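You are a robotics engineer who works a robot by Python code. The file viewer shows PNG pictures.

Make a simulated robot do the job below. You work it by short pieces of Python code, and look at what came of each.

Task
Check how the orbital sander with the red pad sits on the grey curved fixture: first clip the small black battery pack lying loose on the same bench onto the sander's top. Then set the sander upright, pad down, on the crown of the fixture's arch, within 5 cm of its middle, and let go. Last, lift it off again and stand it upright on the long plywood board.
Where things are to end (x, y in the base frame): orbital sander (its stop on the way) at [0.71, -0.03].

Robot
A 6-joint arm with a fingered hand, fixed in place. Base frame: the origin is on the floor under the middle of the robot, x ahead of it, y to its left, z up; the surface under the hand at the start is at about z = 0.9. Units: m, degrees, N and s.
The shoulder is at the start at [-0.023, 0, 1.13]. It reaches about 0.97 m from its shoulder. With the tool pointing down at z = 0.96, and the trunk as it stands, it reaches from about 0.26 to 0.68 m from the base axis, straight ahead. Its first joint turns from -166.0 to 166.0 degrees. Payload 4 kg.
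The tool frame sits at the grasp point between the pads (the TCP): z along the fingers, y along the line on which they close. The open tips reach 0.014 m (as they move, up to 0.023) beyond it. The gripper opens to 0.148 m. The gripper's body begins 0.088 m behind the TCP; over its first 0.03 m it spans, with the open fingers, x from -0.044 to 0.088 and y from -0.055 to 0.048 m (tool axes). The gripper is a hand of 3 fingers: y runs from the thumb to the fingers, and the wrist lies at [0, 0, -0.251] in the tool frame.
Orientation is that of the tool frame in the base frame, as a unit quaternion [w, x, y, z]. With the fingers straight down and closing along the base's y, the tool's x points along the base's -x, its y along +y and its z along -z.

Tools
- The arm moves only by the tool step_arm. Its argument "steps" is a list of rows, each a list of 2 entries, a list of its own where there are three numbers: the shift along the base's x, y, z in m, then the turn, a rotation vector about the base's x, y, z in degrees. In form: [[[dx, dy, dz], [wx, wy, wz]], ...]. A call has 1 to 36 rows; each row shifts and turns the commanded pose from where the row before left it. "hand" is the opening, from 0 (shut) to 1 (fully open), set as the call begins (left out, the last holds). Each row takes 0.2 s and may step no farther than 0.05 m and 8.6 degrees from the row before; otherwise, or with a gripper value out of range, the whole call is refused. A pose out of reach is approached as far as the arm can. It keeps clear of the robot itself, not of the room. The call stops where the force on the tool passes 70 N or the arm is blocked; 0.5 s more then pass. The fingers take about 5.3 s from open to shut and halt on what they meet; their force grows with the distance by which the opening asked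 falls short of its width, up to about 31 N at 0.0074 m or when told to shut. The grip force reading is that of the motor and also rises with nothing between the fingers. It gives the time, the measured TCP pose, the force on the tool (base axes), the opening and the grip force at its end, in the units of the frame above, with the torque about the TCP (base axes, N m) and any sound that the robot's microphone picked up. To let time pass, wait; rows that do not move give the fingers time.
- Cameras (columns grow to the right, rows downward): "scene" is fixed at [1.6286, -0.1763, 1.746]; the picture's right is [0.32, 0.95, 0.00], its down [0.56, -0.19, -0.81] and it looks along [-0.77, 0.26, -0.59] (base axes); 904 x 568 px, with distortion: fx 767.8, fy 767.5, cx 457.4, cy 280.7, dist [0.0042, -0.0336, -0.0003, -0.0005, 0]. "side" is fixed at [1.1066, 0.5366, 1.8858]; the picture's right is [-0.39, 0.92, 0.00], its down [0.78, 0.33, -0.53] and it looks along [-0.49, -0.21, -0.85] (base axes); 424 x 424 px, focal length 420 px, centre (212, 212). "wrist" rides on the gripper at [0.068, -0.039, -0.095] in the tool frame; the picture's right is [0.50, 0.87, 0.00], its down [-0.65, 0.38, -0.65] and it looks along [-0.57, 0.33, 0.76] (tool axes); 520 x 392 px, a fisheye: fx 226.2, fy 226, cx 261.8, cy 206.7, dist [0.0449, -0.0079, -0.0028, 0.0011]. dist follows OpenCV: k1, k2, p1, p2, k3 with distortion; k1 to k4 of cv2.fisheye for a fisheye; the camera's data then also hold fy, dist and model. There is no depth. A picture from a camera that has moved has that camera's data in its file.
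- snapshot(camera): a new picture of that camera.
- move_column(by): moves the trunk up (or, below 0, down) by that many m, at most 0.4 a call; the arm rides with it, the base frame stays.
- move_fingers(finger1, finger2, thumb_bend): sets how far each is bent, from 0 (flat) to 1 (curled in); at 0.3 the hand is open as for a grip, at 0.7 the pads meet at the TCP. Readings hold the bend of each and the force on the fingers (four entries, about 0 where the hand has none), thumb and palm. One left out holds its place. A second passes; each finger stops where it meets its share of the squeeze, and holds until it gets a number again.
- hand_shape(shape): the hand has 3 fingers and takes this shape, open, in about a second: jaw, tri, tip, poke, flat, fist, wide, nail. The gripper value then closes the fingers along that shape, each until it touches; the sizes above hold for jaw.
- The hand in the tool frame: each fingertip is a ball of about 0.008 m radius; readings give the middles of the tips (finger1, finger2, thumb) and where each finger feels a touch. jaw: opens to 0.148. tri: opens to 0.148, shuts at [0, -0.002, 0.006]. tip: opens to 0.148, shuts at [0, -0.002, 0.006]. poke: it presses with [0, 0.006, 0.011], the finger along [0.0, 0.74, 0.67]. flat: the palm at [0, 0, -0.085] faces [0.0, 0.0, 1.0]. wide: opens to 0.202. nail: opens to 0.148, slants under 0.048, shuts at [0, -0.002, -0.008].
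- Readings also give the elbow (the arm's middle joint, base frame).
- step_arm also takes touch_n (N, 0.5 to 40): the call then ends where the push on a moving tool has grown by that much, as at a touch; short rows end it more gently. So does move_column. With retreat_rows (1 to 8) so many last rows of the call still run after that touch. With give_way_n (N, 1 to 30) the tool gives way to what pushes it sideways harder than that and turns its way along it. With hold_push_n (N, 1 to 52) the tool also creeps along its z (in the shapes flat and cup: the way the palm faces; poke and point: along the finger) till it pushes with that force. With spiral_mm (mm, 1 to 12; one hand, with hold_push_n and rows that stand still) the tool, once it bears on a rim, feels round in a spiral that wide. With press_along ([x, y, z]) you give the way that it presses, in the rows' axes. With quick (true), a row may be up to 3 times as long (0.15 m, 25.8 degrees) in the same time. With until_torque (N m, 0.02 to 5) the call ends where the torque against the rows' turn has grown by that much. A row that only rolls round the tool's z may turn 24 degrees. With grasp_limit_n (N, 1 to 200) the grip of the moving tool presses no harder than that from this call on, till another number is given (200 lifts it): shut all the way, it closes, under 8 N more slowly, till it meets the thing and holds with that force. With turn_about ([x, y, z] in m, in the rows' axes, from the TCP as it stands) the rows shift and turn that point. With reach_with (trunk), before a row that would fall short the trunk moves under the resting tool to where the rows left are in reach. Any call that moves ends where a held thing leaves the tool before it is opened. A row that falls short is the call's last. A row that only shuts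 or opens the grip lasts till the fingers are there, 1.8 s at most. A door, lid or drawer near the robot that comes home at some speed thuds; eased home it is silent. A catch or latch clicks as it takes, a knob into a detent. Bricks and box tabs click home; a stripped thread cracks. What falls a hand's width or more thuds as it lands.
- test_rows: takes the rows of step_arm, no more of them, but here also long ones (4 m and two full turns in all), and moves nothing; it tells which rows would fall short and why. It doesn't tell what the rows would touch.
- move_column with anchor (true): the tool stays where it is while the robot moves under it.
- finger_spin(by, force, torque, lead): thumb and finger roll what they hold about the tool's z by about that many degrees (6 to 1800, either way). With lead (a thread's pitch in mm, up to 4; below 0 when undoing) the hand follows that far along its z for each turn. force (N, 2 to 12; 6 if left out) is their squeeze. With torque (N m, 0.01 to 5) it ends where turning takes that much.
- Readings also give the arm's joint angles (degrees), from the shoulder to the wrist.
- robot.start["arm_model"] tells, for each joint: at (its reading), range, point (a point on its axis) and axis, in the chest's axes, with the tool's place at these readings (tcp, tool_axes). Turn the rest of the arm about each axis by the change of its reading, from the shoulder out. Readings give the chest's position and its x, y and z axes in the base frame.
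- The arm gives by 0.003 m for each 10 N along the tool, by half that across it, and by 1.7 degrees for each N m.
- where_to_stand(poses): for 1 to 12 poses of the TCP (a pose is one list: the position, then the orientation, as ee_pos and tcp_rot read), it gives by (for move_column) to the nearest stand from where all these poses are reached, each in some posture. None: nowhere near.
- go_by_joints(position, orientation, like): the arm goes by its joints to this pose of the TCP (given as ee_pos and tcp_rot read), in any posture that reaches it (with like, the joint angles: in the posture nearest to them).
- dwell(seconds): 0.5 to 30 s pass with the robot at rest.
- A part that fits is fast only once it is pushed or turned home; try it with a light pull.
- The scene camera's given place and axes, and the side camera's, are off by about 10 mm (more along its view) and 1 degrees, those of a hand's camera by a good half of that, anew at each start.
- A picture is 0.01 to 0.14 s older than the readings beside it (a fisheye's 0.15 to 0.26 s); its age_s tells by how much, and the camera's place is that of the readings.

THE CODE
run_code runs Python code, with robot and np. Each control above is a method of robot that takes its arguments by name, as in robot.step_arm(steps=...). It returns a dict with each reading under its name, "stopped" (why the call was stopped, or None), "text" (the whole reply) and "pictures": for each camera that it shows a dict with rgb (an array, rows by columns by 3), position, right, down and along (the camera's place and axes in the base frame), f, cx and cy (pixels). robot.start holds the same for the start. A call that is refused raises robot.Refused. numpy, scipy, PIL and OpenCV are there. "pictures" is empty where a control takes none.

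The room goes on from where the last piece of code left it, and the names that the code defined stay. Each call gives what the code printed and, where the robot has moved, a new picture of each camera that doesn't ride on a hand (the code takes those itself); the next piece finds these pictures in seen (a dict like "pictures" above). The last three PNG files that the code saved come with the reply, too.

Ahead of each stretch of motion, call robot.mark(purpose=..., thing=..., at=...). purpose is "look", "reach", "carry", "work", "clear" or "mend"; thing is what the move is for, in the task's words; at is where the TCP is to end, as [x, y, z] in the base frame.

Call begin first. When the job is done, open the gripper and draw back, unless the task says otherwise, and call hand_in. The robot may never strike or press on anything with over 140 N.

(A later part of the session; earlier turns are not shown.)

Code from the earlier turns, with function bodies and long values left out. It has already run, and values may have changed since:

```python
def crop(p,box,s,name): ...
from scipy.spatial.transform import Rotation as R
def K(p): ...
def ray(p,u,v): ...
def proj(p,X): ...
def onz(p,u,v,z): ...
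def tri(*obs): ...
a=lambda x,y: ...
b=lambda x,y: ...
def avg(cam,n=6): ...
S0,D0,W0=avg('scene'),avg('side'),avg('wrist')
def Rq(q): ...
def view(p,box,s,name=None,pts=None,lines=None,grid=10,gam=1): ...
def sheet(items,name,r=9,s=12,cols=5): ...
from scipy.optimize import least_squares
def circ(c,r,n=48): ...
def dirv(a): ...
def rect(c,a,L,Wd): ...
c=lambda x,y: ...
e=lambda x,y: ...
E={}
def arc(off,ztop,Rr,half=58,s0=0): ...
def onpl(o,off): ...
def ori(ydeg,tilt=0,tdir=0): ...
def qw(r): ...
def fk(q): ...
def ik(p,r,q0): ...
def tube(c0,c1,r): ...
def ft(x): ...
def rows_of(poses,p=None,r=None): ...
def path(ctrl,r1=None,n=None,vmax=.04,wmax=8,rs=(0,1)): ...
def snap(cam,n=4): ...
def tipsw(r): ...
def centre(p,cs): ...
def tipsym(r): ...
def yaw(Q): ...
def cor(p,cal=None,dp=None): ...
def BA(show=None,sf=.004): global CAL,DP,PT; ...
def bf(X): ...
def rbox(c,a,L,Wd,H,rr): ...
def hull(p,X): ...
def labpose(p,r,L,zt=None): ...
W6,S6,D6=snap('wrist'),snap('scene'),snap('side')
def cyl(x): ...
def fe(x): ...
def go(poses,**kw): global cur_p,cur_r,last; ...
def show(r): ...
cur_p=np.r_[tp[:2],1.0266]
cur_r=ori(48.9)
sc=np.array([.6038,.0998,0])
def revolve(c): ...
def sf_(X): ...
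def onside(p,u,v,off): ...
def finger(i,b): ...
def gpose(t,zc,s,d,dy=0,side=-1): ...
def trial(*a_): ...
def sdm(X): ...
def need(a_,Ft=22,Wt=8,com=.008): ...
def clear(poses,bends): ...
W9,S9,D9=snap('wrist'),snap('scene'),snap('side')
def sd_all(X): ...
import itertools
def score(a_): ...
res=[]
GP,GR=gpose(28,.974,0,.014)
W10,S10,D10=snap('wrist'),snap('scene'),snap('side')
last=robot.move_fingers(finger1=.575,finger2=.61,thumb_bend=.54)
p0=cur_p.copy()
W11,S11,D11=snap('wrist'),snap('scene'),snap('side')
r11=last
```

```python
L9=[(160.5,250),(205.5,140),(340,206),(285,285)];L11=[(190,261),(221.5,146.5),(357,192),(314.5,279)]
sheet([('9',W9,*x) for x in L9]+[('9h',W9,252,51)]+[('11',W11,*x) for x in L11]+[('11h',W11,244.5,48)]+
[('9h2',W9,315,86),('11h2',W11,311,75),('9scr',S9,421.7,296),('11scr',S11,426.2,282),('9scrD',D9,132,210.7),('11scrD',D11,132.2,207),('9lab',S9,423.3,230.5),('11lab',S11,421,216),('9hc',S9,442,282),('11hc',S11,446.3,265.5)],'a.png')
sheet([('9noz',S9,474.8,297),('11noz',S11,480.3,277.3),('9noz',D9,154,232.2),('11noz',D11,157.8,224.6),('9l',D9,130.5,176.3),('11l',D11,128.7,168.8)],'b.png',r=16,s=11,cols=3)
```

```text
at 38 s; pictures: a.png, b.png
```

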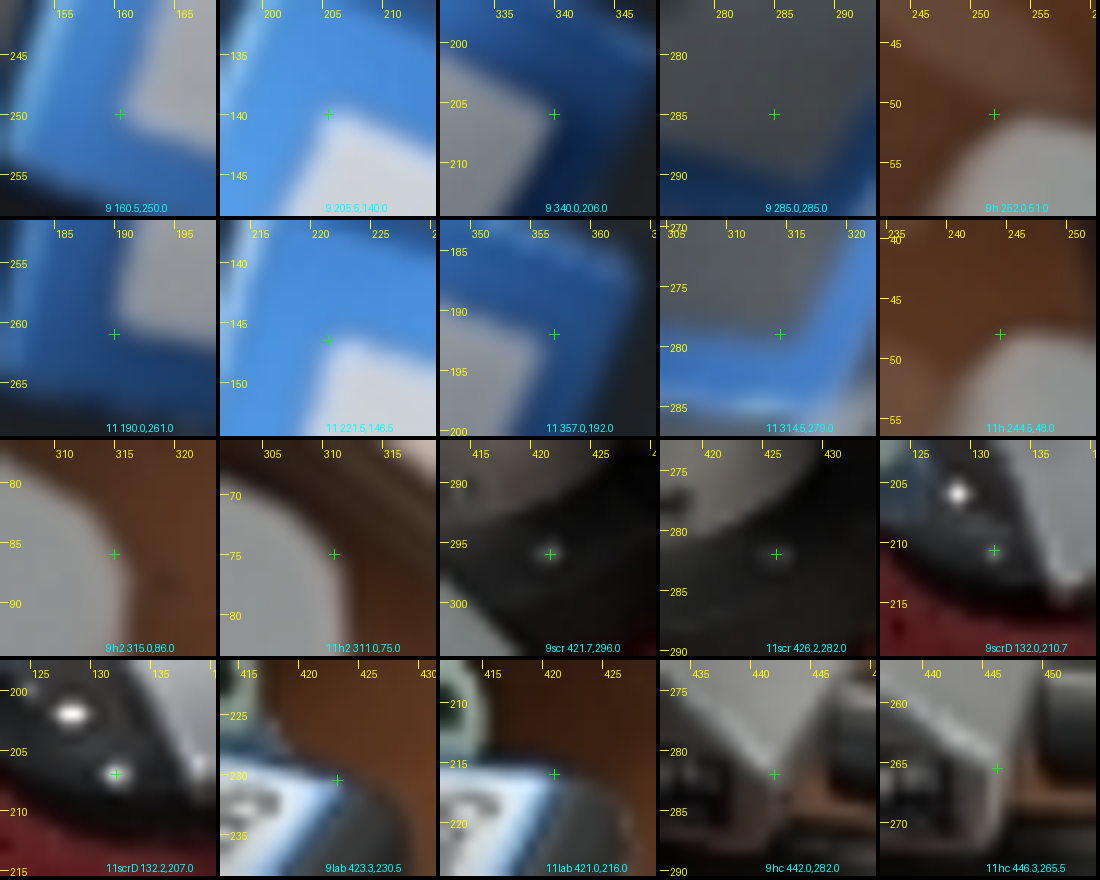

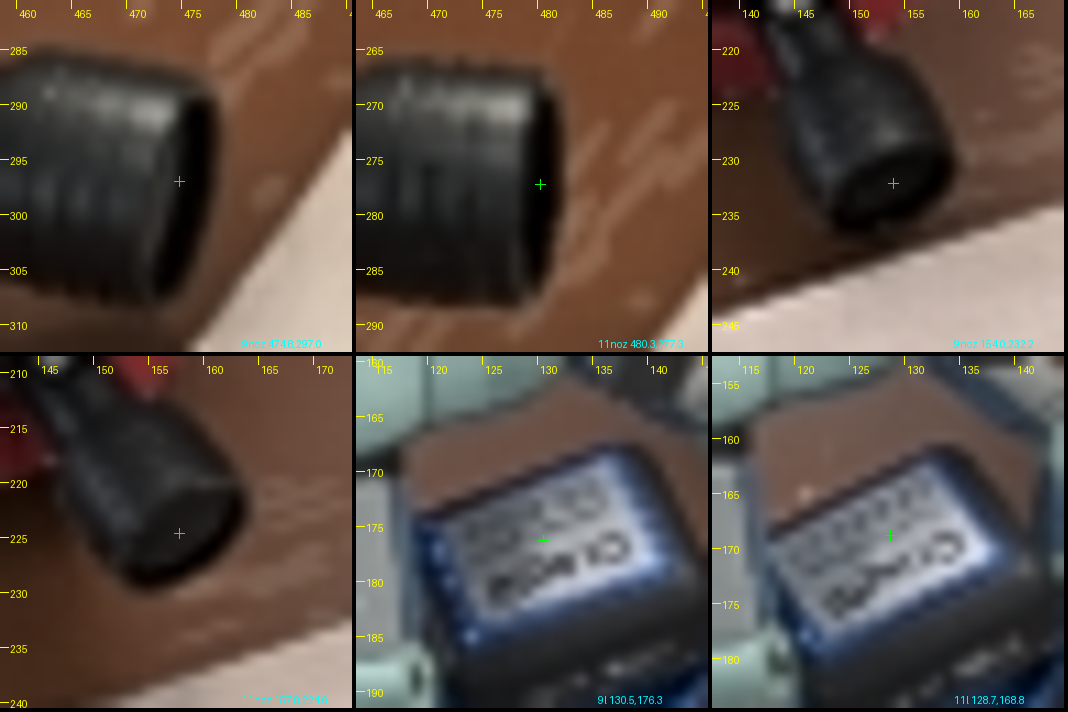

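```python
L9=[(160.8,250.8),(205.5,139.3),(340,205.8),(286.3,290.3)];L11=[(190.2,260.7),(221.9,146.1),(356.2,192.6),(315.5,280.3)]
W9c,S9c,D9c=cor(W9),cor(S9),cor(D9)
lz=tri((W9c,*centre(W9,L9)),(D9c,130.5,176.1));print(lz,tri((W9c,*L9[1]),(S9c,422.8,230.5)))
Q=np.array([onz(W9c,*x,1.0345) for x in L9]);print(Q.mean(0),yaw(Q))
def onray(p,uv,X): o,d=ray(p,*uv);return o+d*((X-o)@d)
noz=tri((S9c,474.6,298),(D9c,153.7,232))[0];scr=tri((S9c,421.7,296),(D9c,132,210.7))[0];print(sf_(noz),sf_(scr))
MP={('w',i):Q[i] for i in range(4)}
MP['w','h1']=onz(W9c,252.5,51.5,.9665);MP['w','h2']=onz(W9c,315,85.5,.9665)
MP['s','noz']=onray(S9c,(474.6,298),noz);MP['d','noz']=onray(D9c,(153.7,232),noz);MP['s','scr']=onray(S9c,(421.7,296),scr);MP['d','scr']=onray(D9c,(132,210.7),scr)
MP['s','lab']=onz(S9c,422.8,230.5,1.0345);MP['d','lab']=onz(D9c,130.5,176.1,1.0345)
rimD9=[(115.3,205),(119,216.5),(127,222.8),(137,224.2),(160.8,203),(158,213),(156,193)];rimS9=[(445,302),(441,310),(431,316.3)]
def rimres(p,uvs,c_,n_):
    out=[]
    for uv in uvs: o,d=ray(p,*uv);X=o+d*((c_-o)@n_)/(d@n_);out.append(np.linalg.norm(X-c_))
    return np.array(out)
s=least_squares(lambda x:np.r_[rimres(D9c,rimD9,np.r_[x[:2],.9],[0,0,1]),rimres(S9c,rimS9,np.r_[x[:2],.9],[0,0,1])]-.0625,[.604,.1]);print('pad',s.x,s.fun)
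PAD0=np.array([.6045,.0993,.899])
def spose(obs,rims=(),x0=None):
    def f(x):
        r=R.from_rotvec(x[3:]);o=[(proj(cor(p),x[:3]+r.apply(MP[k]-PAD0))[0]-uv)/sg for k,p,uv,sg in obs]
        n_=r.apply([0,0,1]);o+=[(rimres(cor(p),uvs,x[:3]+.001*n_,n_)-.0625)/.0012 for p,uvs in rims];return np.concatenate(o)
    s=least_squares(f,np.r_[PAD0+[0,0,.03],0,0,0] if x0 is None else x0,x_scale=.01)
    r=R.from_rotvec(s.x[3:]);print('pad',s.x[:3],'axis',r.apply([0,0,1]),'rotvec',np.degrees(s.x[3:]),'cost',s.cost,'sd',np.sqrt(np.diag(np.linalg.inv(s.jac.T@s.jac))));return s.x[:3],r
ow=[(('w',i),W11,L11[i],.7) for i in range(4)]+[(('w','h1'),W11,(244.7,48.3),1),(('w','h2'),W11,(310.5,75),1)]
of=[(('s','noz'),S11,(480.3,277.5),.5),(('d','noz'),D11,(157.8,224.8),.5),(('s','scr'),S11,(426.2,282),.3),(('d','scr'),D11,(132.2,207),.3),(('s','lab'),S11,(420.5,215.7),.4),(('d','lab'),D11,(127.5,169.8),.5)]
spose(ow);spose(of)
pp,pr=spose(ow+of,[(D11,[(114.5,203),(118,213),(126,219.3),(136,221),(160.3,199),(158.5,209),(155,187.5)]),(S11,[(448.5,288),(445,296),(436,303.5),(425,307.8)])])
print('CoM from torque',np.array(r11['ee_pos'])[:2]+np.array([-.01,.22])/11.6,'axis at 55mm',pp+pr.apply([0,0,.06]))
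```

```text
(array([0.6049, 0.0999, 1.0369]), [np.float64(6.398482615788116e-05), np.float64(6.39848261579048e-05)]) (array([0.6001, 0.1255, 1.0361]), [np.float64(0.000924966801666283), np.float64(0.0009249668016662371)])
[0.6052 0.0987 1.0345] (np.float64(-40.64709146065064), np.float64(-41.26061148429744), np.float64(0.04180664534417274), np.float64(0.03228832140579893))
[[0.1185 0.0043 0.9328]] [[ 0.0322 -0.0245  0.9326]]
pad [0.6038 0.0999] [ 0.0016 -0.0005  0.0003 -0.0006  0.001   0.0003  0.0005 -0.0007  0.0012
  0.0004]
pad [0.6071 0.1039 0.9267] axis [-0.0082 -0.048   0.9988] rotvec [ 2.7128 -0.6623  8.0352] cost 1.575803717361322 sd [0.0008 0.0007 0.0003 0.0054 0.0062 0.0041]
pad [0.6108 0.104  0.9282] axis [-0.0251 -0.0482  0.9985] rotvec [ 2.6646 -1.6172  7.5226] cost 1.9718827378225166 sd [0.0014 0.0013 0.0008 0.0133 0.0159 0.0178]
pad [0.608  0.1043 0.9265] axis [-0.0147 -0.0513  0.9986] rotvec [ 2.8786 -1.0484  7.9829] cost 20.42508860104599 sd [0.0004 0.0003 0.0002 0.0029 0.0033 0.0033]
CoM from torque [0.6127 0.107 ] axis at 55mm [0.6071 0.1012 0.9864]
at 38 s; pictures: none, as the robot has not moved
```

```python
Sc,Dc=cor(S0),cor(D0)
for n,o1,o2 in[('far_near',c(270,213),e(512,138)),('far_far',c(850,540),e(523,852)),('near_near',c(90,332),e(263,168)),('near_far',c(680,690),e(235,900))]:
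    E[n],r=tri(o1,o2); print(n,E[n],r[0])
fc=(E['far_near']+E['far_far']+E['near_near']+E['near_far'])/4;v=E['far_far']+E['near_far']-E['far_near']-E['near_near'];fa=np.degrees(np.arctan2(v[1],v[0]));print(fc,fa)
ff=lambda X:np.c_[(np.atleast_2d(X)-fc)@dirv(fa),(np.atleast_2d(X)-fc)@dirv(fa+90),np.atleast_2d(X)[:,2]]
for off,pts in[(.047,[(300,175),(380,155),(450,163),(520,189),(600,236),(680,303),(750,380),(800,447),(845,515)]),(-.047,[(120,293),(190,272),(260,281),(330,310),(400,355),(480,425),(560,512),(620,592),(675,672)])]:
    Q_=np.array([onpl(c(*q),off) for q in pts])
    s=least_squares(lambda x:np.hypot(Q_[:,0]-x[0],Q_[:,1]-x[1])-x[2],[0,.85,.19]); print(s.x,s.x[1]+s.x[2])
print([ff(onz(*e(x,y),1.04))[0].round(4) for x,y in[(162,450),(188,450),(448,420),(470,420)]])
arcs=[arc(.047,1.041,.194),arc(-.047,1.041,.194)]
view(W6,(50,110,300,330),4,'a.png',lines=[proj(cor(W6),m) for m in arcs],gam=.8,grid=20)
view(W11,(220,100,500,392),3,'b.png',lines=[proj(cor(W11),m) for m in arcs],gam=.8,grid=20)
# the sander's pose relative to the commanded tool pose
REL_p=cur_r.inv().apply(pp-cur_p);REL_r=cur_r.inv()*pr
def tool_for(pad,dyaw):
    r=R.from_euler('z',dyaw,degrees=True)*REL_r.inv();return np.array(pad)-r.apply(REL_p),r
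for dyaw in(-18,-25,-30,-40):
    p_,r_=tool_for([fc[0]-.005,fc[1]-.003,1.075],dyaw);q,er=ik(p_,r_,[5,35,0,55,10,55,50]);print(dyaw,p_,r_.apply([0,0,1]),q.round(1),round(er,4))
```

```text
far_near [ 0.5477 -0.0687  0.9564] 0.00040578437618149016
far_far [0.8183 0.1037 0.9513] 0.0005745543326315162
near_near [ 0.6001 -0.1536  0.9532] 1.2401796630351419e-05
near_far [0.8729 0.0207 0.9498] 0.00037589628144958447
[ 0.7097 -0.0245  0.9527] 32.532423520491115
[0.0023 0.848  0.1968] 1.0448182246832207
[-0.0053  0.8448  0.1934] 1.0382493753759643
[array([ 0.0327, -0.0517,  1.04  ]), array([ 0.0341, -0.0429,  1.04  ]), array([0.035 , 0.0452, 1.04  ]), array([0.0362, 0.0527, 1.04  ])]
-18 [ 0.7048 -0.0405  1.1555] [ 0.4001  0.1481 -0.9044] [ 7.5 36.   0.  51.8 13.9 62.8 55.5] 0.0
-25 [ 0.7032 -0.0404  1.1555] [ 0.4152  0.0982 -0.9044] [ 6.3 34.5  0.  54.6 10.3 60.  64.3] 0.0
-30 [ 0.7021 -0.0402  1.1555] [ 0.4222  0.0616 -0.9044] [ 5.4 33.6  0.  56.1  7.5 58.5 70.9] 0.0
-40 [ 0.6999 -0.0395  1.1555] [ 0.4265 -0.0126 -0.9044] [ 3.6 32.6  0.  57.9  1.4 56.9 84.7] 0.0
at 38 s; pictures: a.png, b.png
```

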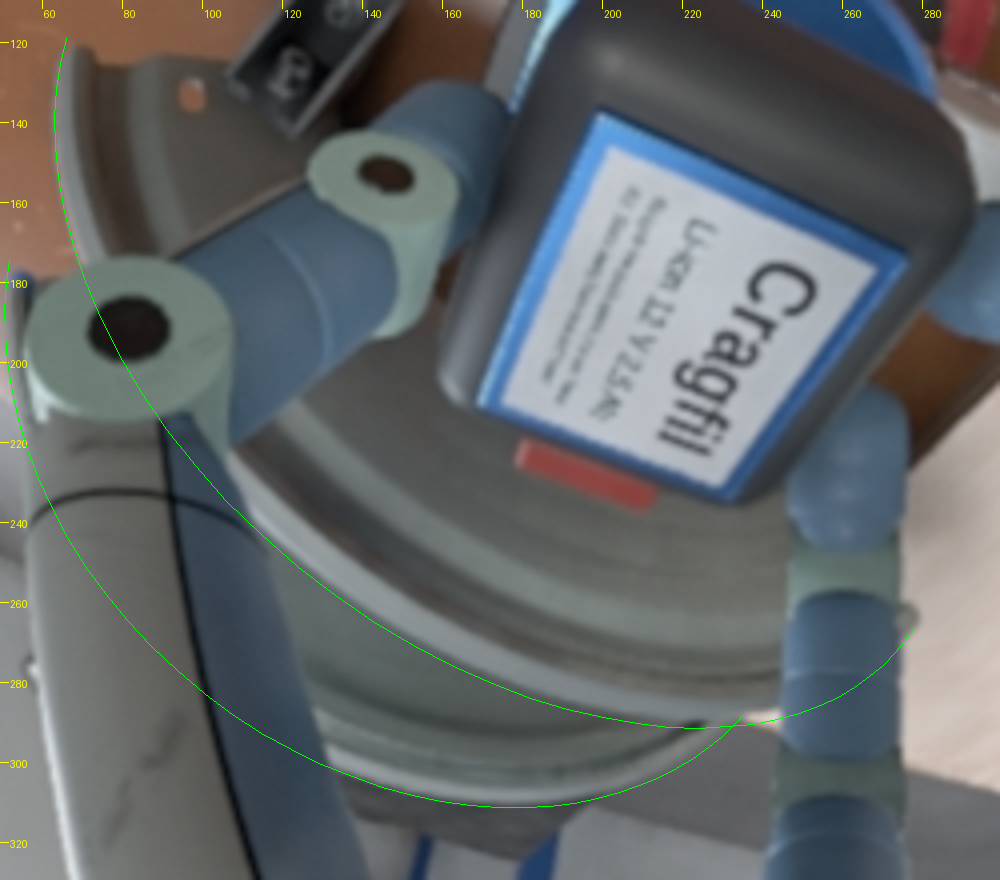

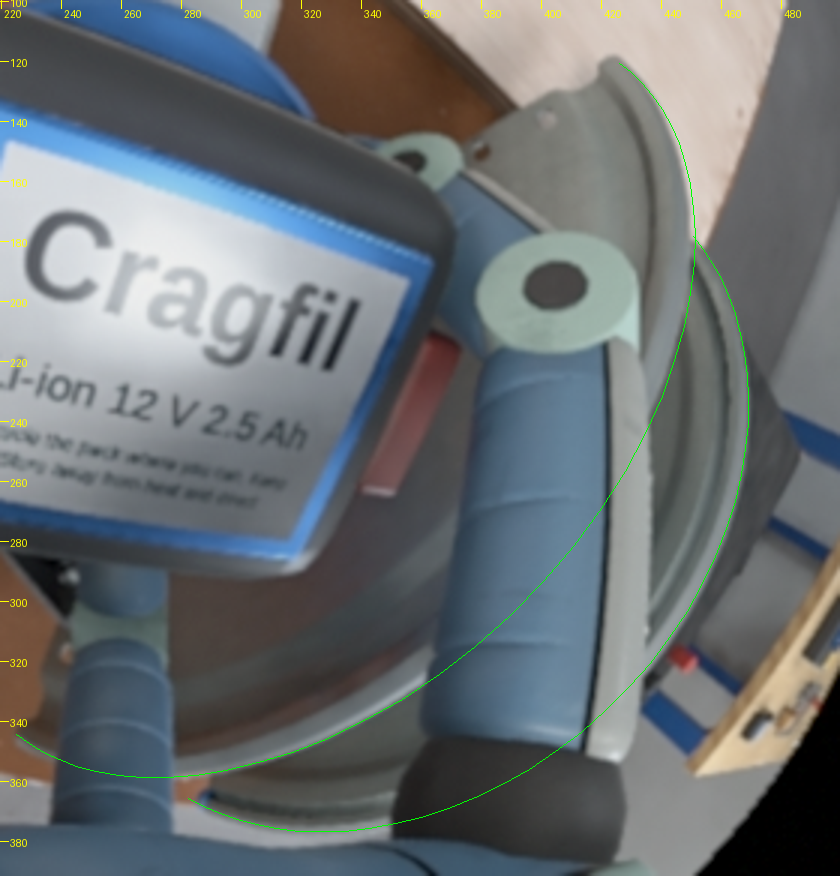

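```python
crown=np.array([fc[0],fc[1]-.0003,1.041]);padT=crown-.0075*dirv(fa)
TP,TRr=tool_for(padT,-28)
hov=TP+[0,0,.016]
ctrl=[np.r_[cur_p[:2],1.13],np.r_[cur_p[:2],1.17],np.r_[cur_p[:2]*.75+TP[:2]*.25,1.17],np.r_[TP[:2],1.165],hov]
ps=path(ctrl,TRr,vmax=.02,wmax=4)
ok=True
for p_,r_ in ps:
    q=ff(p_+r_.apply(REL_p))[0];cl=np.hypot(max(q[1]-.0625-.057,0),max(q[2]-1.041,0));ok&=cl>.012;print(q.round(3),round(cl,3))
t=robot.test_rows(steps=rows_of(ps))['text'];print(t)
if ok and t.startswith('every'):
    robot.mark(purpose='carry',thing='orbital sander',at=TP.tolist())
    go(ps)
    W12,S12,D12=snap('wrist'),snap('scene'),snap('side');r12=last
    pc=cur_p+cur_r.apply(REL_p);ln=[circ(pc,.0625)]
    view(W12,(0,0,520,392),2,'a.png',pts=L11,lines=[proj(cor(W12),m) for m in arcs],grid=20,gam=.7)
    view(S12,(270,160,460,350),5,'b.png',lines=[proj(cor(S12),m) for m in ln],gam=.7)
    view(D12,(10,130,130,270),7,'c.png',lines=[proj(cor(D12),m) for m in ln],gam=.7)
```

```text
[-0.016  0.163  0.933] 0.044
[-0.016  0.163  0.946] 0.043
[-0.016  0.162  0.965] 0.043
[-0.015  0.162  0.985] 0.042
[-0.015  0.16   1.004] 0.041
[-0.015  0.158  1.023] 0.038
[-0.014  0.153  1.042] 0.034
[-0.014  0.144  1.059] 0.031
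[-0.013  0.129  1.072] 0.032
[-0.012  0.111  1.079] 0.038
[-0.011  0.091  1.081] 0.04
[-0.01   0.071  1.081] 0.04
[-0.01   0.052  1.08 ] 0.039
[-0.009  0.032  1.076] 0.035
[-0.008  0.013  1.07 ] 0.029
[-0.008  0.002  1.063] 0.022
[-0.008 -0.     1.057] 0.016
every row is in reach
fingertips at the last pose, as now bent (base frame): [[0.738, -0.055, 1.145], [0.687, -0.062, 1.121], [0.694, 0.004, 1.13]]
clock: 41.5
ee_pos: [0.7014, -0.0402, 1.1366]
tcp_rot: [-0.018, 0.969, 0.113, 0.217]
wrist_force: [-0.9, 0.4, -12.2]
moment: [-0.17, 0.12, 0.0]
opening: 0.0591
grip_force: 26.4
shape: fingers
bend: [0.53, 0.59, 0.51]
finger forces: [16.5, 9.7, 0.1, 0.0, 26.2, 0.1]
fingertips: [[0.0328, 0.0207, 0.0067], [-0.0236, 0.0158, 0.0071], [-0.0003, -0.046, 0.0067]]
touch: [[0.0375, 0.0193, -0.0024], [-0.0232, 0.012, 0.0118], [0.0032, -0.0457, -0.0171]]
joint angles: [5.9, 33.9, 0.0, 58.8, 9.4, 56.1, 67.5]
at 42 s; pictures: scene, side, a.png, b.png, c.png
```

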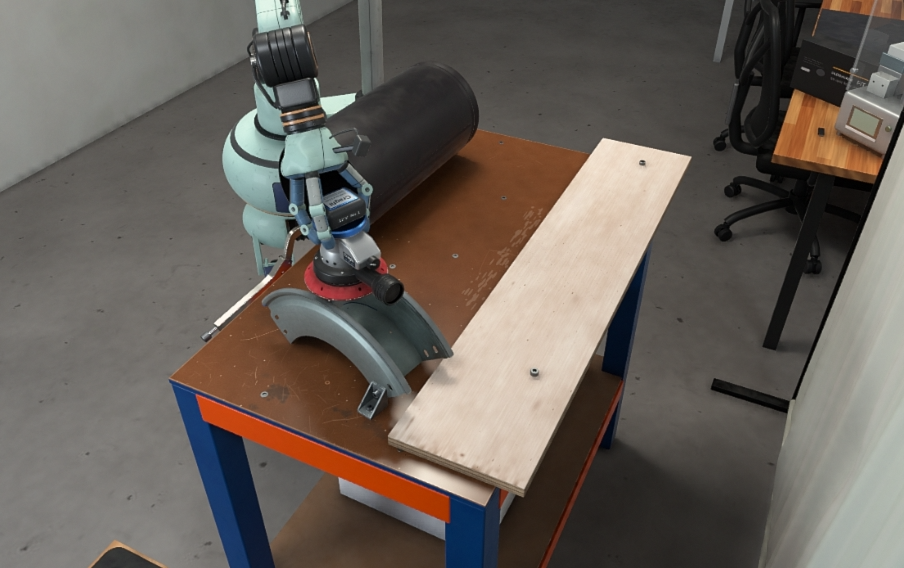

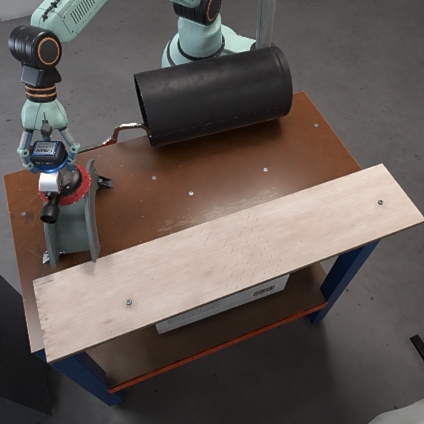

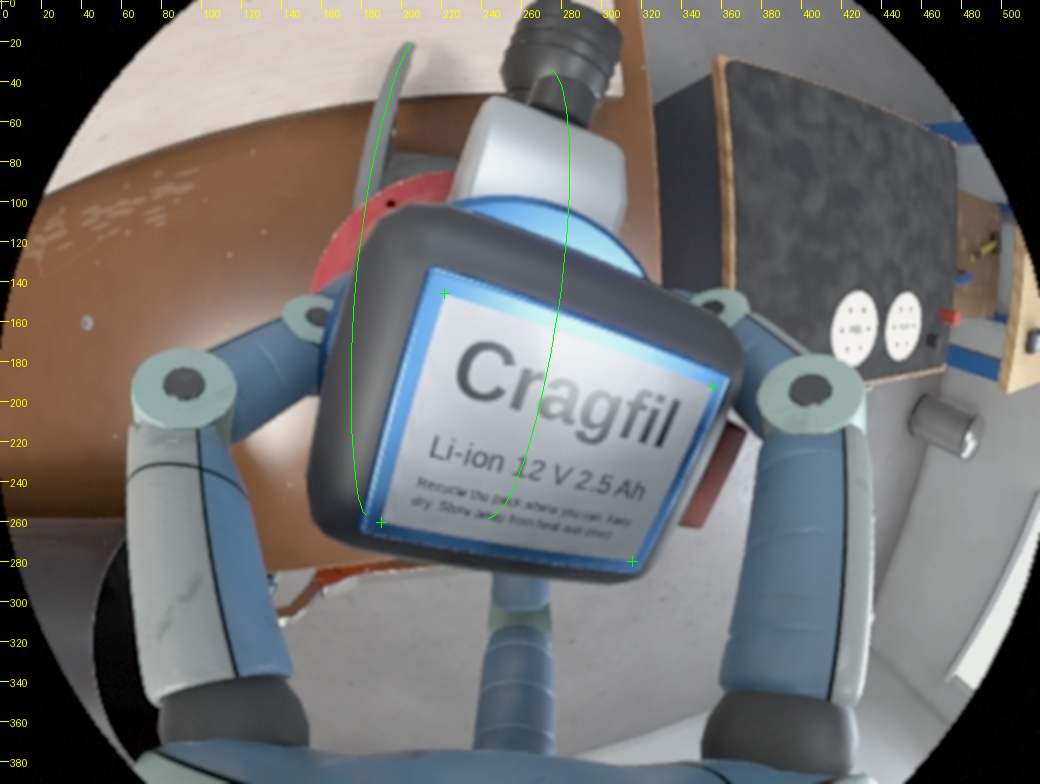

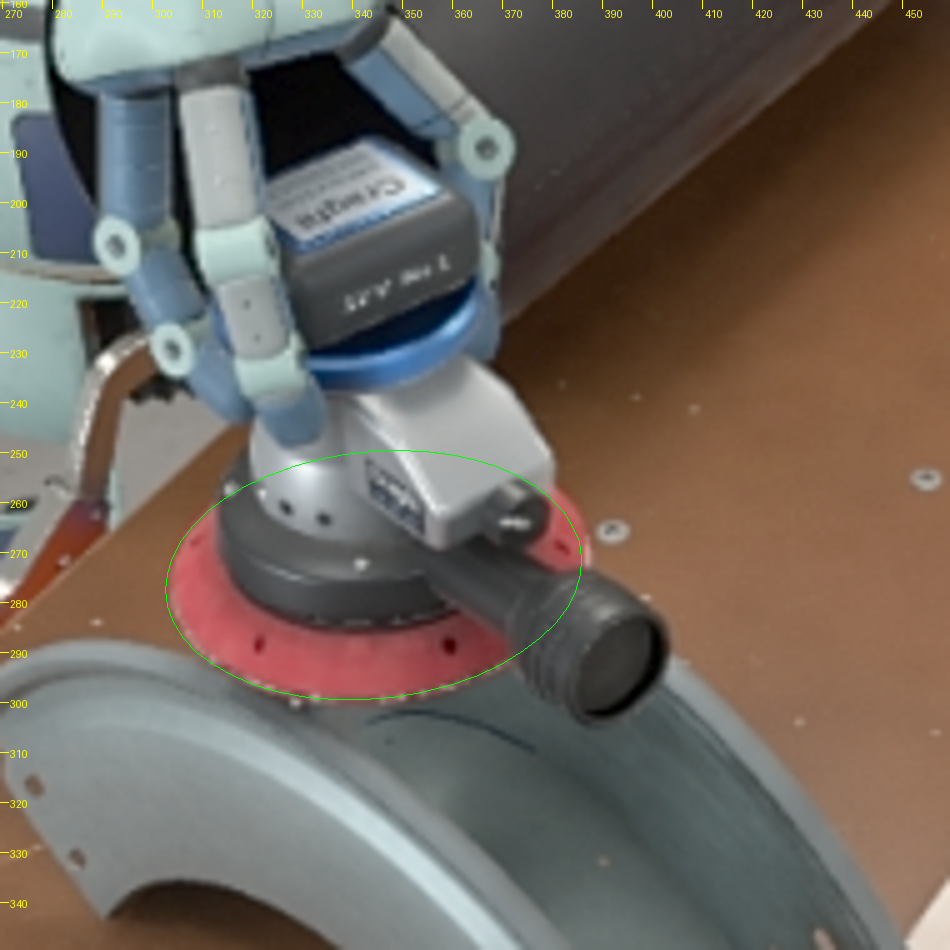

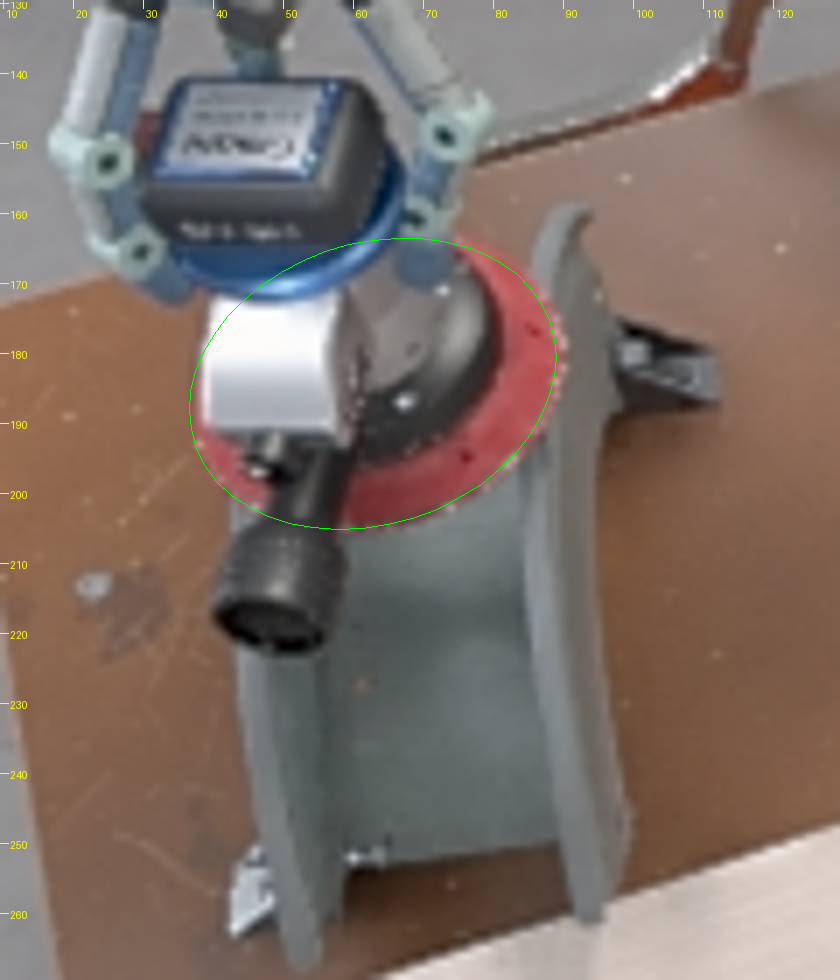

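```python
TP=TP-.0007*dirv(fa+90)
robot.mark(purpose='carry',thing='orbital sander',at=TP.tolist())
go([(TP+[0,0,z],TRr) for z in(.012,.008,.004,.002,0,-.002,-.004,-.006,-.008)],touch_n=10)
print(cur_p,TP)
W13,S13,D13=snap('wrist'),snap('scene'),snap('side');r13=last
ln=[circ(padT,.0625)]
view(W13,(0,0,520,392),2,'a.png',pts=L11,lines=[proj(cor(W13),m) for m in arcs],grid=20,gam=.7)
view(S13,(270,160,460,350),5,'b.png',lines=[proj(cor(S13),m) for m in ln],gam=.7)
```

```text
clock: 43.6
ee_pos: [0.701, -0.0417, 1.1166]
tcp_rot: [-0.014, 0.968, 0.113, 0.222]
wrist_force: [0.0, -0.7, 0.0]
moment: [-0.21, -0.07, 0.0]
opening: 0.0587
grip_force: 24.5
shape: fingers
bend: [0.53, 0.59, 0.51]
finger forces: [14.0, 10.8, 0.0, 0.1, 25.4, 0.0]
fingertips: [[0.0326, 0.0202, 0.0069], [-0.023, 0.0154, 0.0054], [-0.0003, -0.046, 0.0067]]
touch: [[0.0379, 0.0186, -0.0042], [-0.0224, 0.0118, 0.0118], [0.0029, -0.0464, -0.0173]]
joint angles: [6.0, 33.9, 0.0, 62.2, 9.8, 52.3, 66.6] 

[ 0.7016 -0.0422  1.1135] [ 0.7016 -0.0422  1.1215]
at 44 s; pictures: scene, side, a.png, b.png
```

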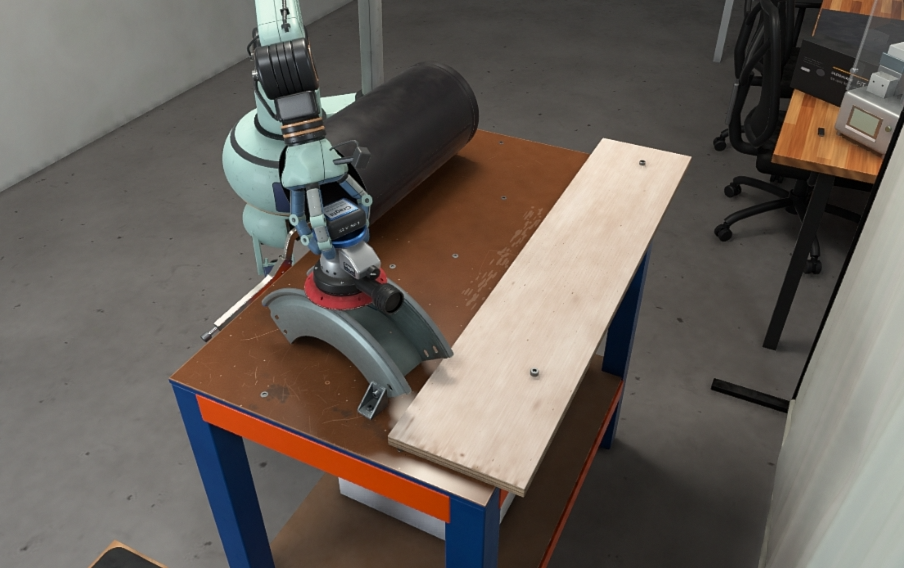

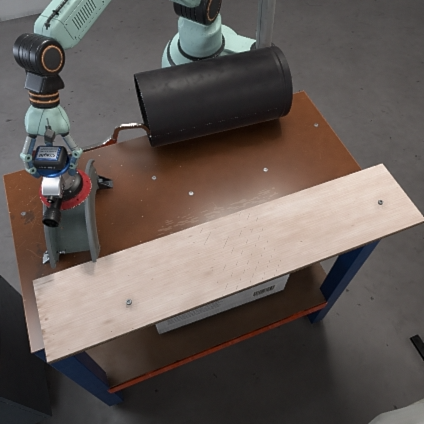

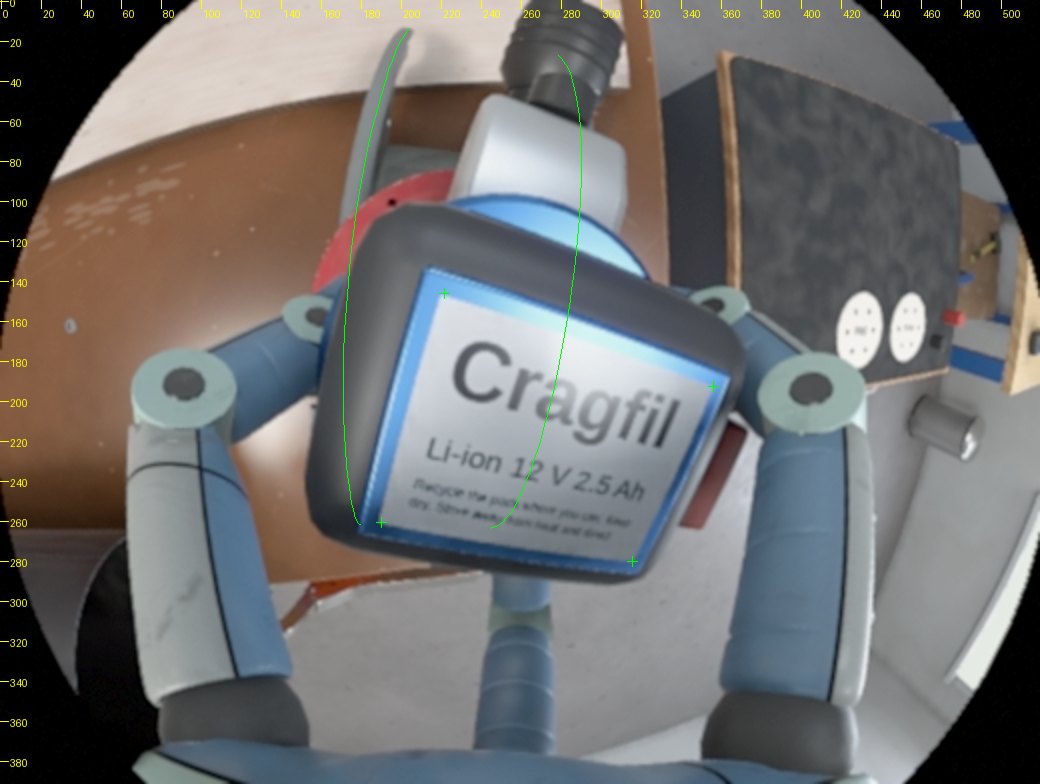

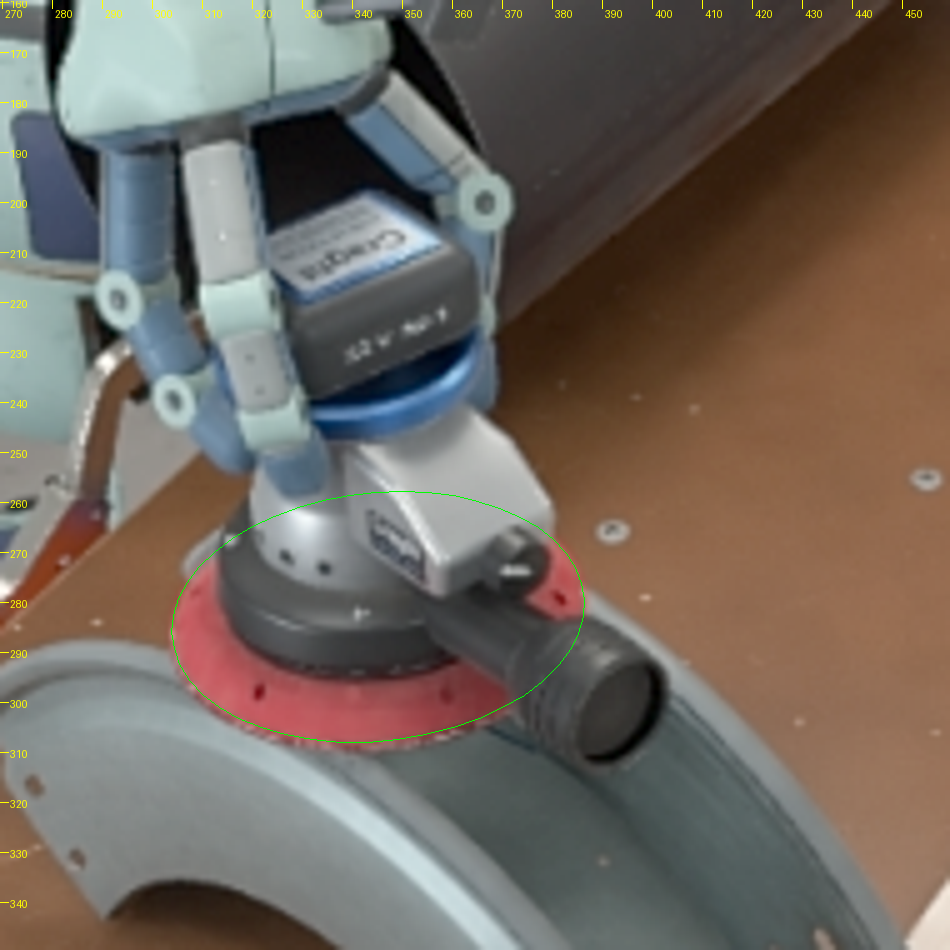

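```python
robot.mark(purpose='clear',thing='orbital sander',at=cur_p.tolist())
last=robot.move_fingers(finger1=.43,finger2=.49,thumb_bend=.38);show(last)
Sa=snap('scene',1)
last=robot.dwell(seconds=2.5);show(last)
W14,S14,D14=snap('wrist'),snap('scene'),snap('side');r14=last
view(W14,(0,0,520,392),2,'a.png',pts=L11,lines=[proj(cor(W14),m) for m in arcs],grid=20,gam=.7)
view(S14,(270,160,460,350),5,'b.png',lines=[proj(cor(S14),m) for m in ln],gam=.7)
view(D14,(5,130,125,270),7,'c.png',lines=[proj(cor(D14),m) for m in ln],gam=.7)
```

```text
clock: 44.7
ee_pos: [0.701, -0.0411, 1.1153]
tcp_rot: [-0.012, 0.969, 0.113, 0.218]
wrist_force: [0.5, -0.6, 0.3]
mean force: [-0.04, 0.33, -0.41]
moment: [0.0, 0.01, 0.0]
opening: 0.0957
grip_force: 0.1
shape: fingers
bend: [0.43, 0.49, 0.39]
finger forces: [0.0, 0.1, 0.0, 0.0, 0.0, 0.0]
fingertips: [[0.05, 0.0294, 0.006], [-0.0415, 0.0241, 0.0056], [0.0002, -0.0692, 0.0063]]
joint angles: [5.9, 34.3, 0.0, 62.0, 9.3, 52.3, 66.8] 

clock: 47.2
ee_pos: [0.7009, -0.0411, 1.1155]
tcp_rot: [-0.012, 0.969, 0.113, 0.218]
wrist_force: [0.1, 0.0, 0.4]
mean force: [0.01, -0.21, -0.17]
moment: [0.02, 0.05, -0.02]
opening: 0.0948
grip_force: 0.1
shape: fingers
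bend: [0.43, 0.49, 0.4]
finger forces: [0.1, 0.0, 0.0, 0.0, 0.0, 0.0]
fingertips: [[0.0498, 0.0293, 0.0062], [-0.0415, 0.0241, 0.0056], [0.0002, -0.0682, 0.0062]]
joint angles: [5.9, 34.3, 0.0, 62.0, 9.3, 52.3, 66.8]
at 47 s; pictures: scene, side, a.png, b.png, c.png
```

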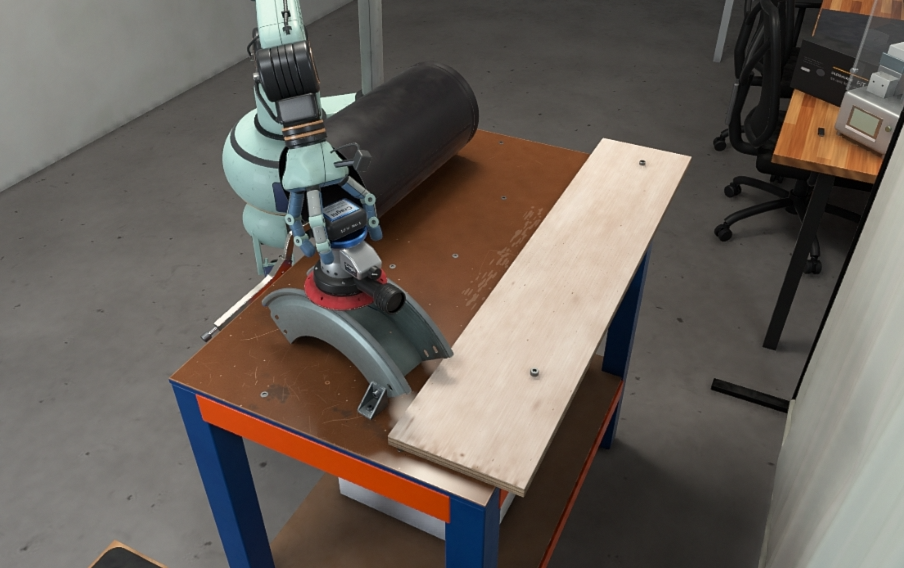

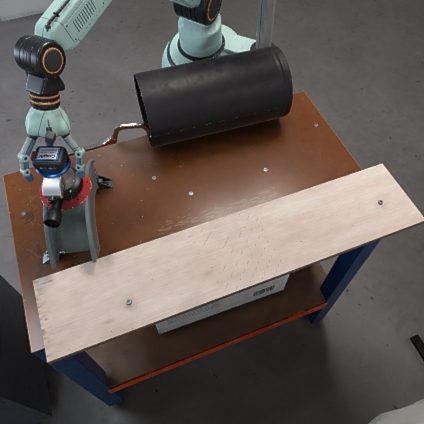

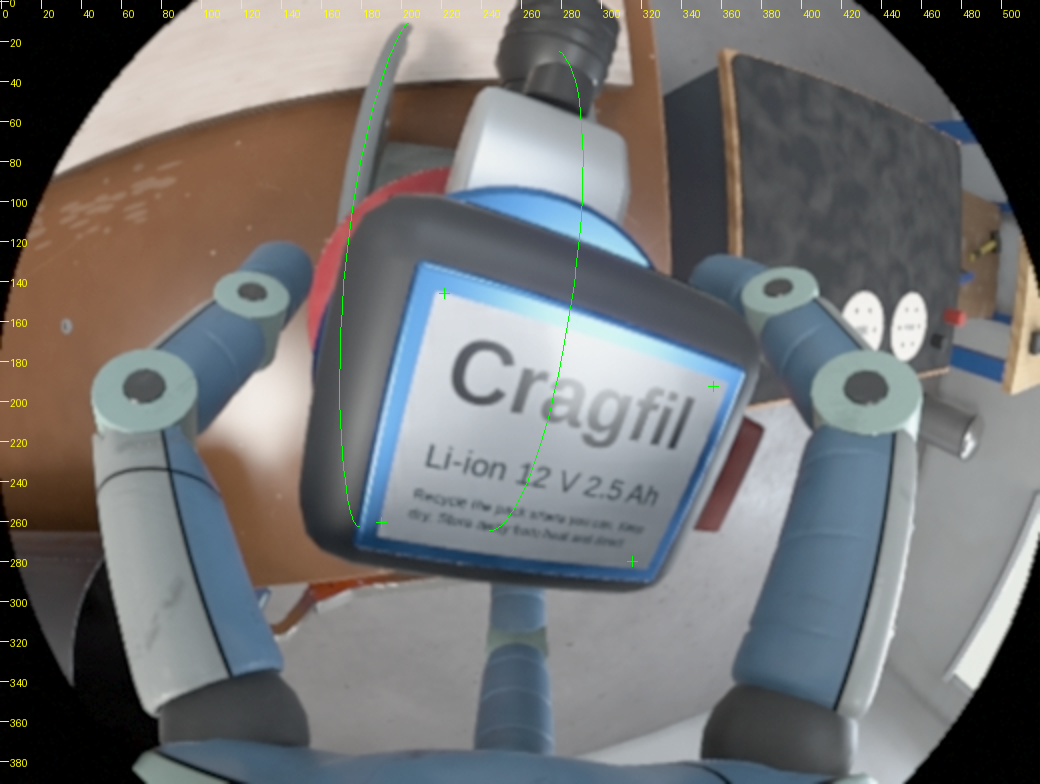

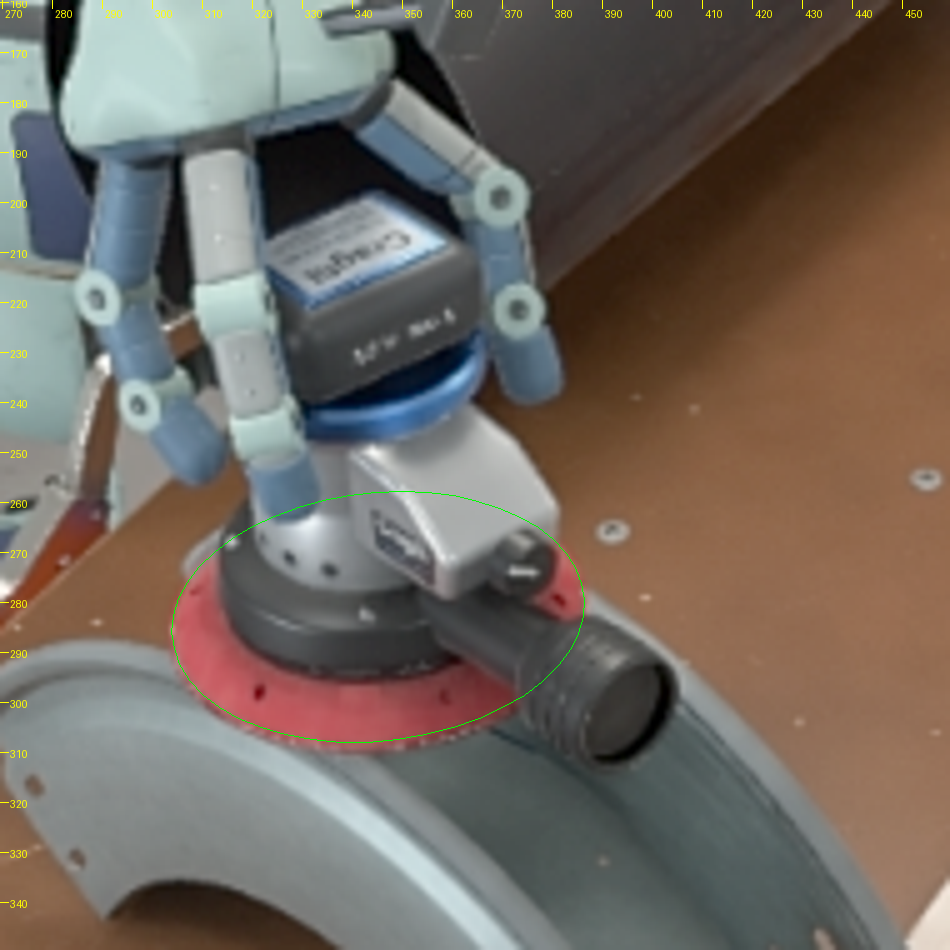

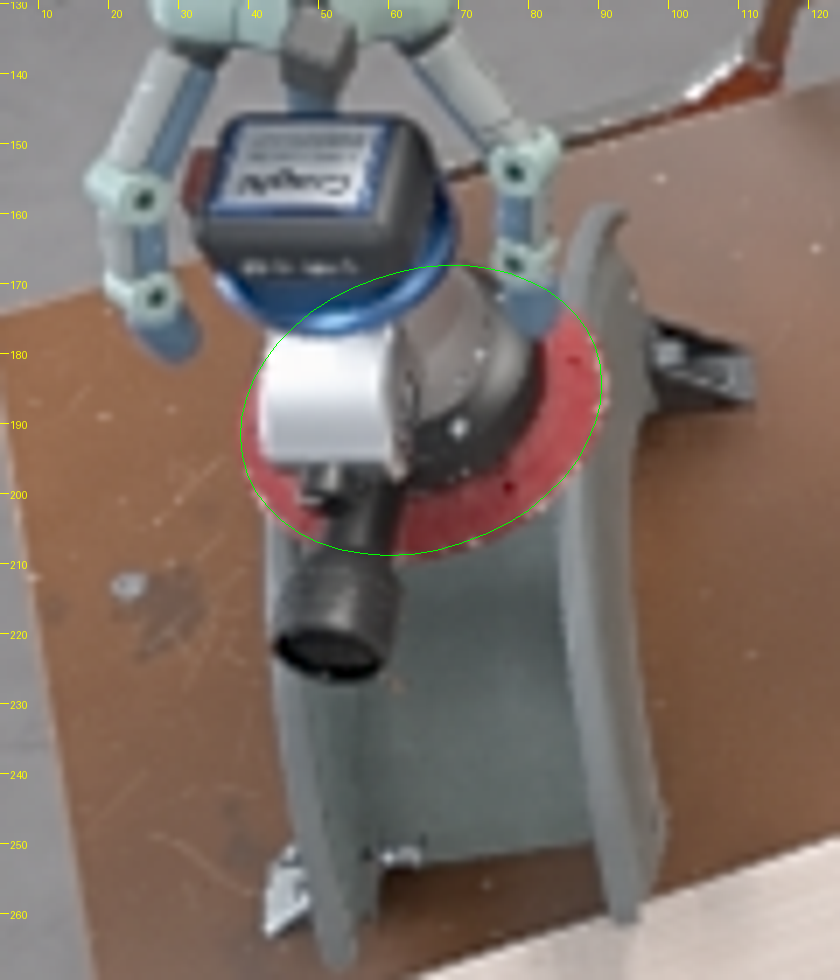

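```python
print('change while standing',np.abs(Sa['rgb'][200:320,330:410].astype(float)-S14['rgb'][200:320,330:410]).mean())
robot.mark(purpose='reach',thing='orbital sander',at=cur_p.tolist())
last=robot.move_fingers(finger1=.575,finger2=.61,thumb_bend=.54);show(last)
W15,S15=snap('wrist'),snap('scene');r15=last
view(W15,(0,0,520,392),2,'a.png',pts=L11,grid=20,gam=.7)
view(S15,(270,160,460,350),5,'b.png',lines=[proj(cor(S15),m) for m in ln],gam=.7)
padB=np.array([.63,.402,.917]);BP,BR=tool_for(padB,-10)
ctrl=[cur_p+[0,0,.075],cur_p+[-.01,.0,.06],[.66,.2,1.15],np.r_[BP[:2]-[.005,.005],1.09],BP+[0,0,.016]]
ps=path(ctrl,BR,vmax=.026,wmax=4,rs=(.1,.95))
for p_,r_ in ps: print(ff(p_+r_.apply(REL_p))[0].round(3))
print(robot.test_rows(steps=rows_of(ps))['text'],PT['bc'],PT['bc3'],PT['bc4'])
```

```text
change while standing 1.0554166666666667
clock: 48.5
ee_pos: [0.6999, -0.0395, 1.1139]
tcp_rot: [-0.015, 0.97, 0.114, 0.216]
wrist_force: [-2.5, 3.1, 1.4]
mean force: [-0.98, 2.15, -0.01]
moment: [0.06, 0.18, 0.02]
opening: 0.0579
grip_force: 18.2
shape: fingers
bend: [0.53, 0.57, 0.52]
finger forces: [11.8, 6.8, 0.0, 0.0, 17.6, 0.0]
fingertips: [[0.0332, 0.0233, 0.0066], [-0.0261, 0.0164, 0.0068], [-0.0003, -0.042, 0.0066]]
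touch: [[0.0458, 0.0239, -0.023], [-0.0227, 0.0133, 0.0102], [-0.0001, -0.038, 0.0073]]
joint angles: [5.9, 34.4, 0.0, 61.7, 9.5, 52.9, 66.8] 

[-0.008 -0.001  1.042]
[-0.008  0.001  1.059]
[-0.003  0.015  1.078]
[0.006 0.039 1.082]
[0.015 0.063 1.082]
[0.025 0.087 1.079]
[0.035 0.111 1.075]
[0.044 0.135 1.071]
[0.054 0.158 1.066]
[0.064 0.181 1.06 ]
[0.074 0.205 1.054]
[0.084 0.228 1.048]
[0.094 0.251 1.04 ]
[0.103 0.273 1.033]
[0.113 0.296 1.024]
[0.123 0.318 1.014]
[0.132 0.339 1.004]
[0.141 0.36  0.991]
[0.15  0.379 0.976]
[0.157 0.395 0.957]
[0.161 0.401 0.941]
[0.162 0.402 0.933]
every row is in reach
fingertips at the last pose, as now bent (base frame): [[0.672, 0.386, 1.022], [0.624, 0.364, 0.997], [0.614, 0.427, 1.007]] [0.1885 0.6955 0.9168] [ 0.913  -0.0259  0.9168] [1.0608 0.1217 0.9169]
at 48 s; pictures: scene, side, a.png, b.png
```

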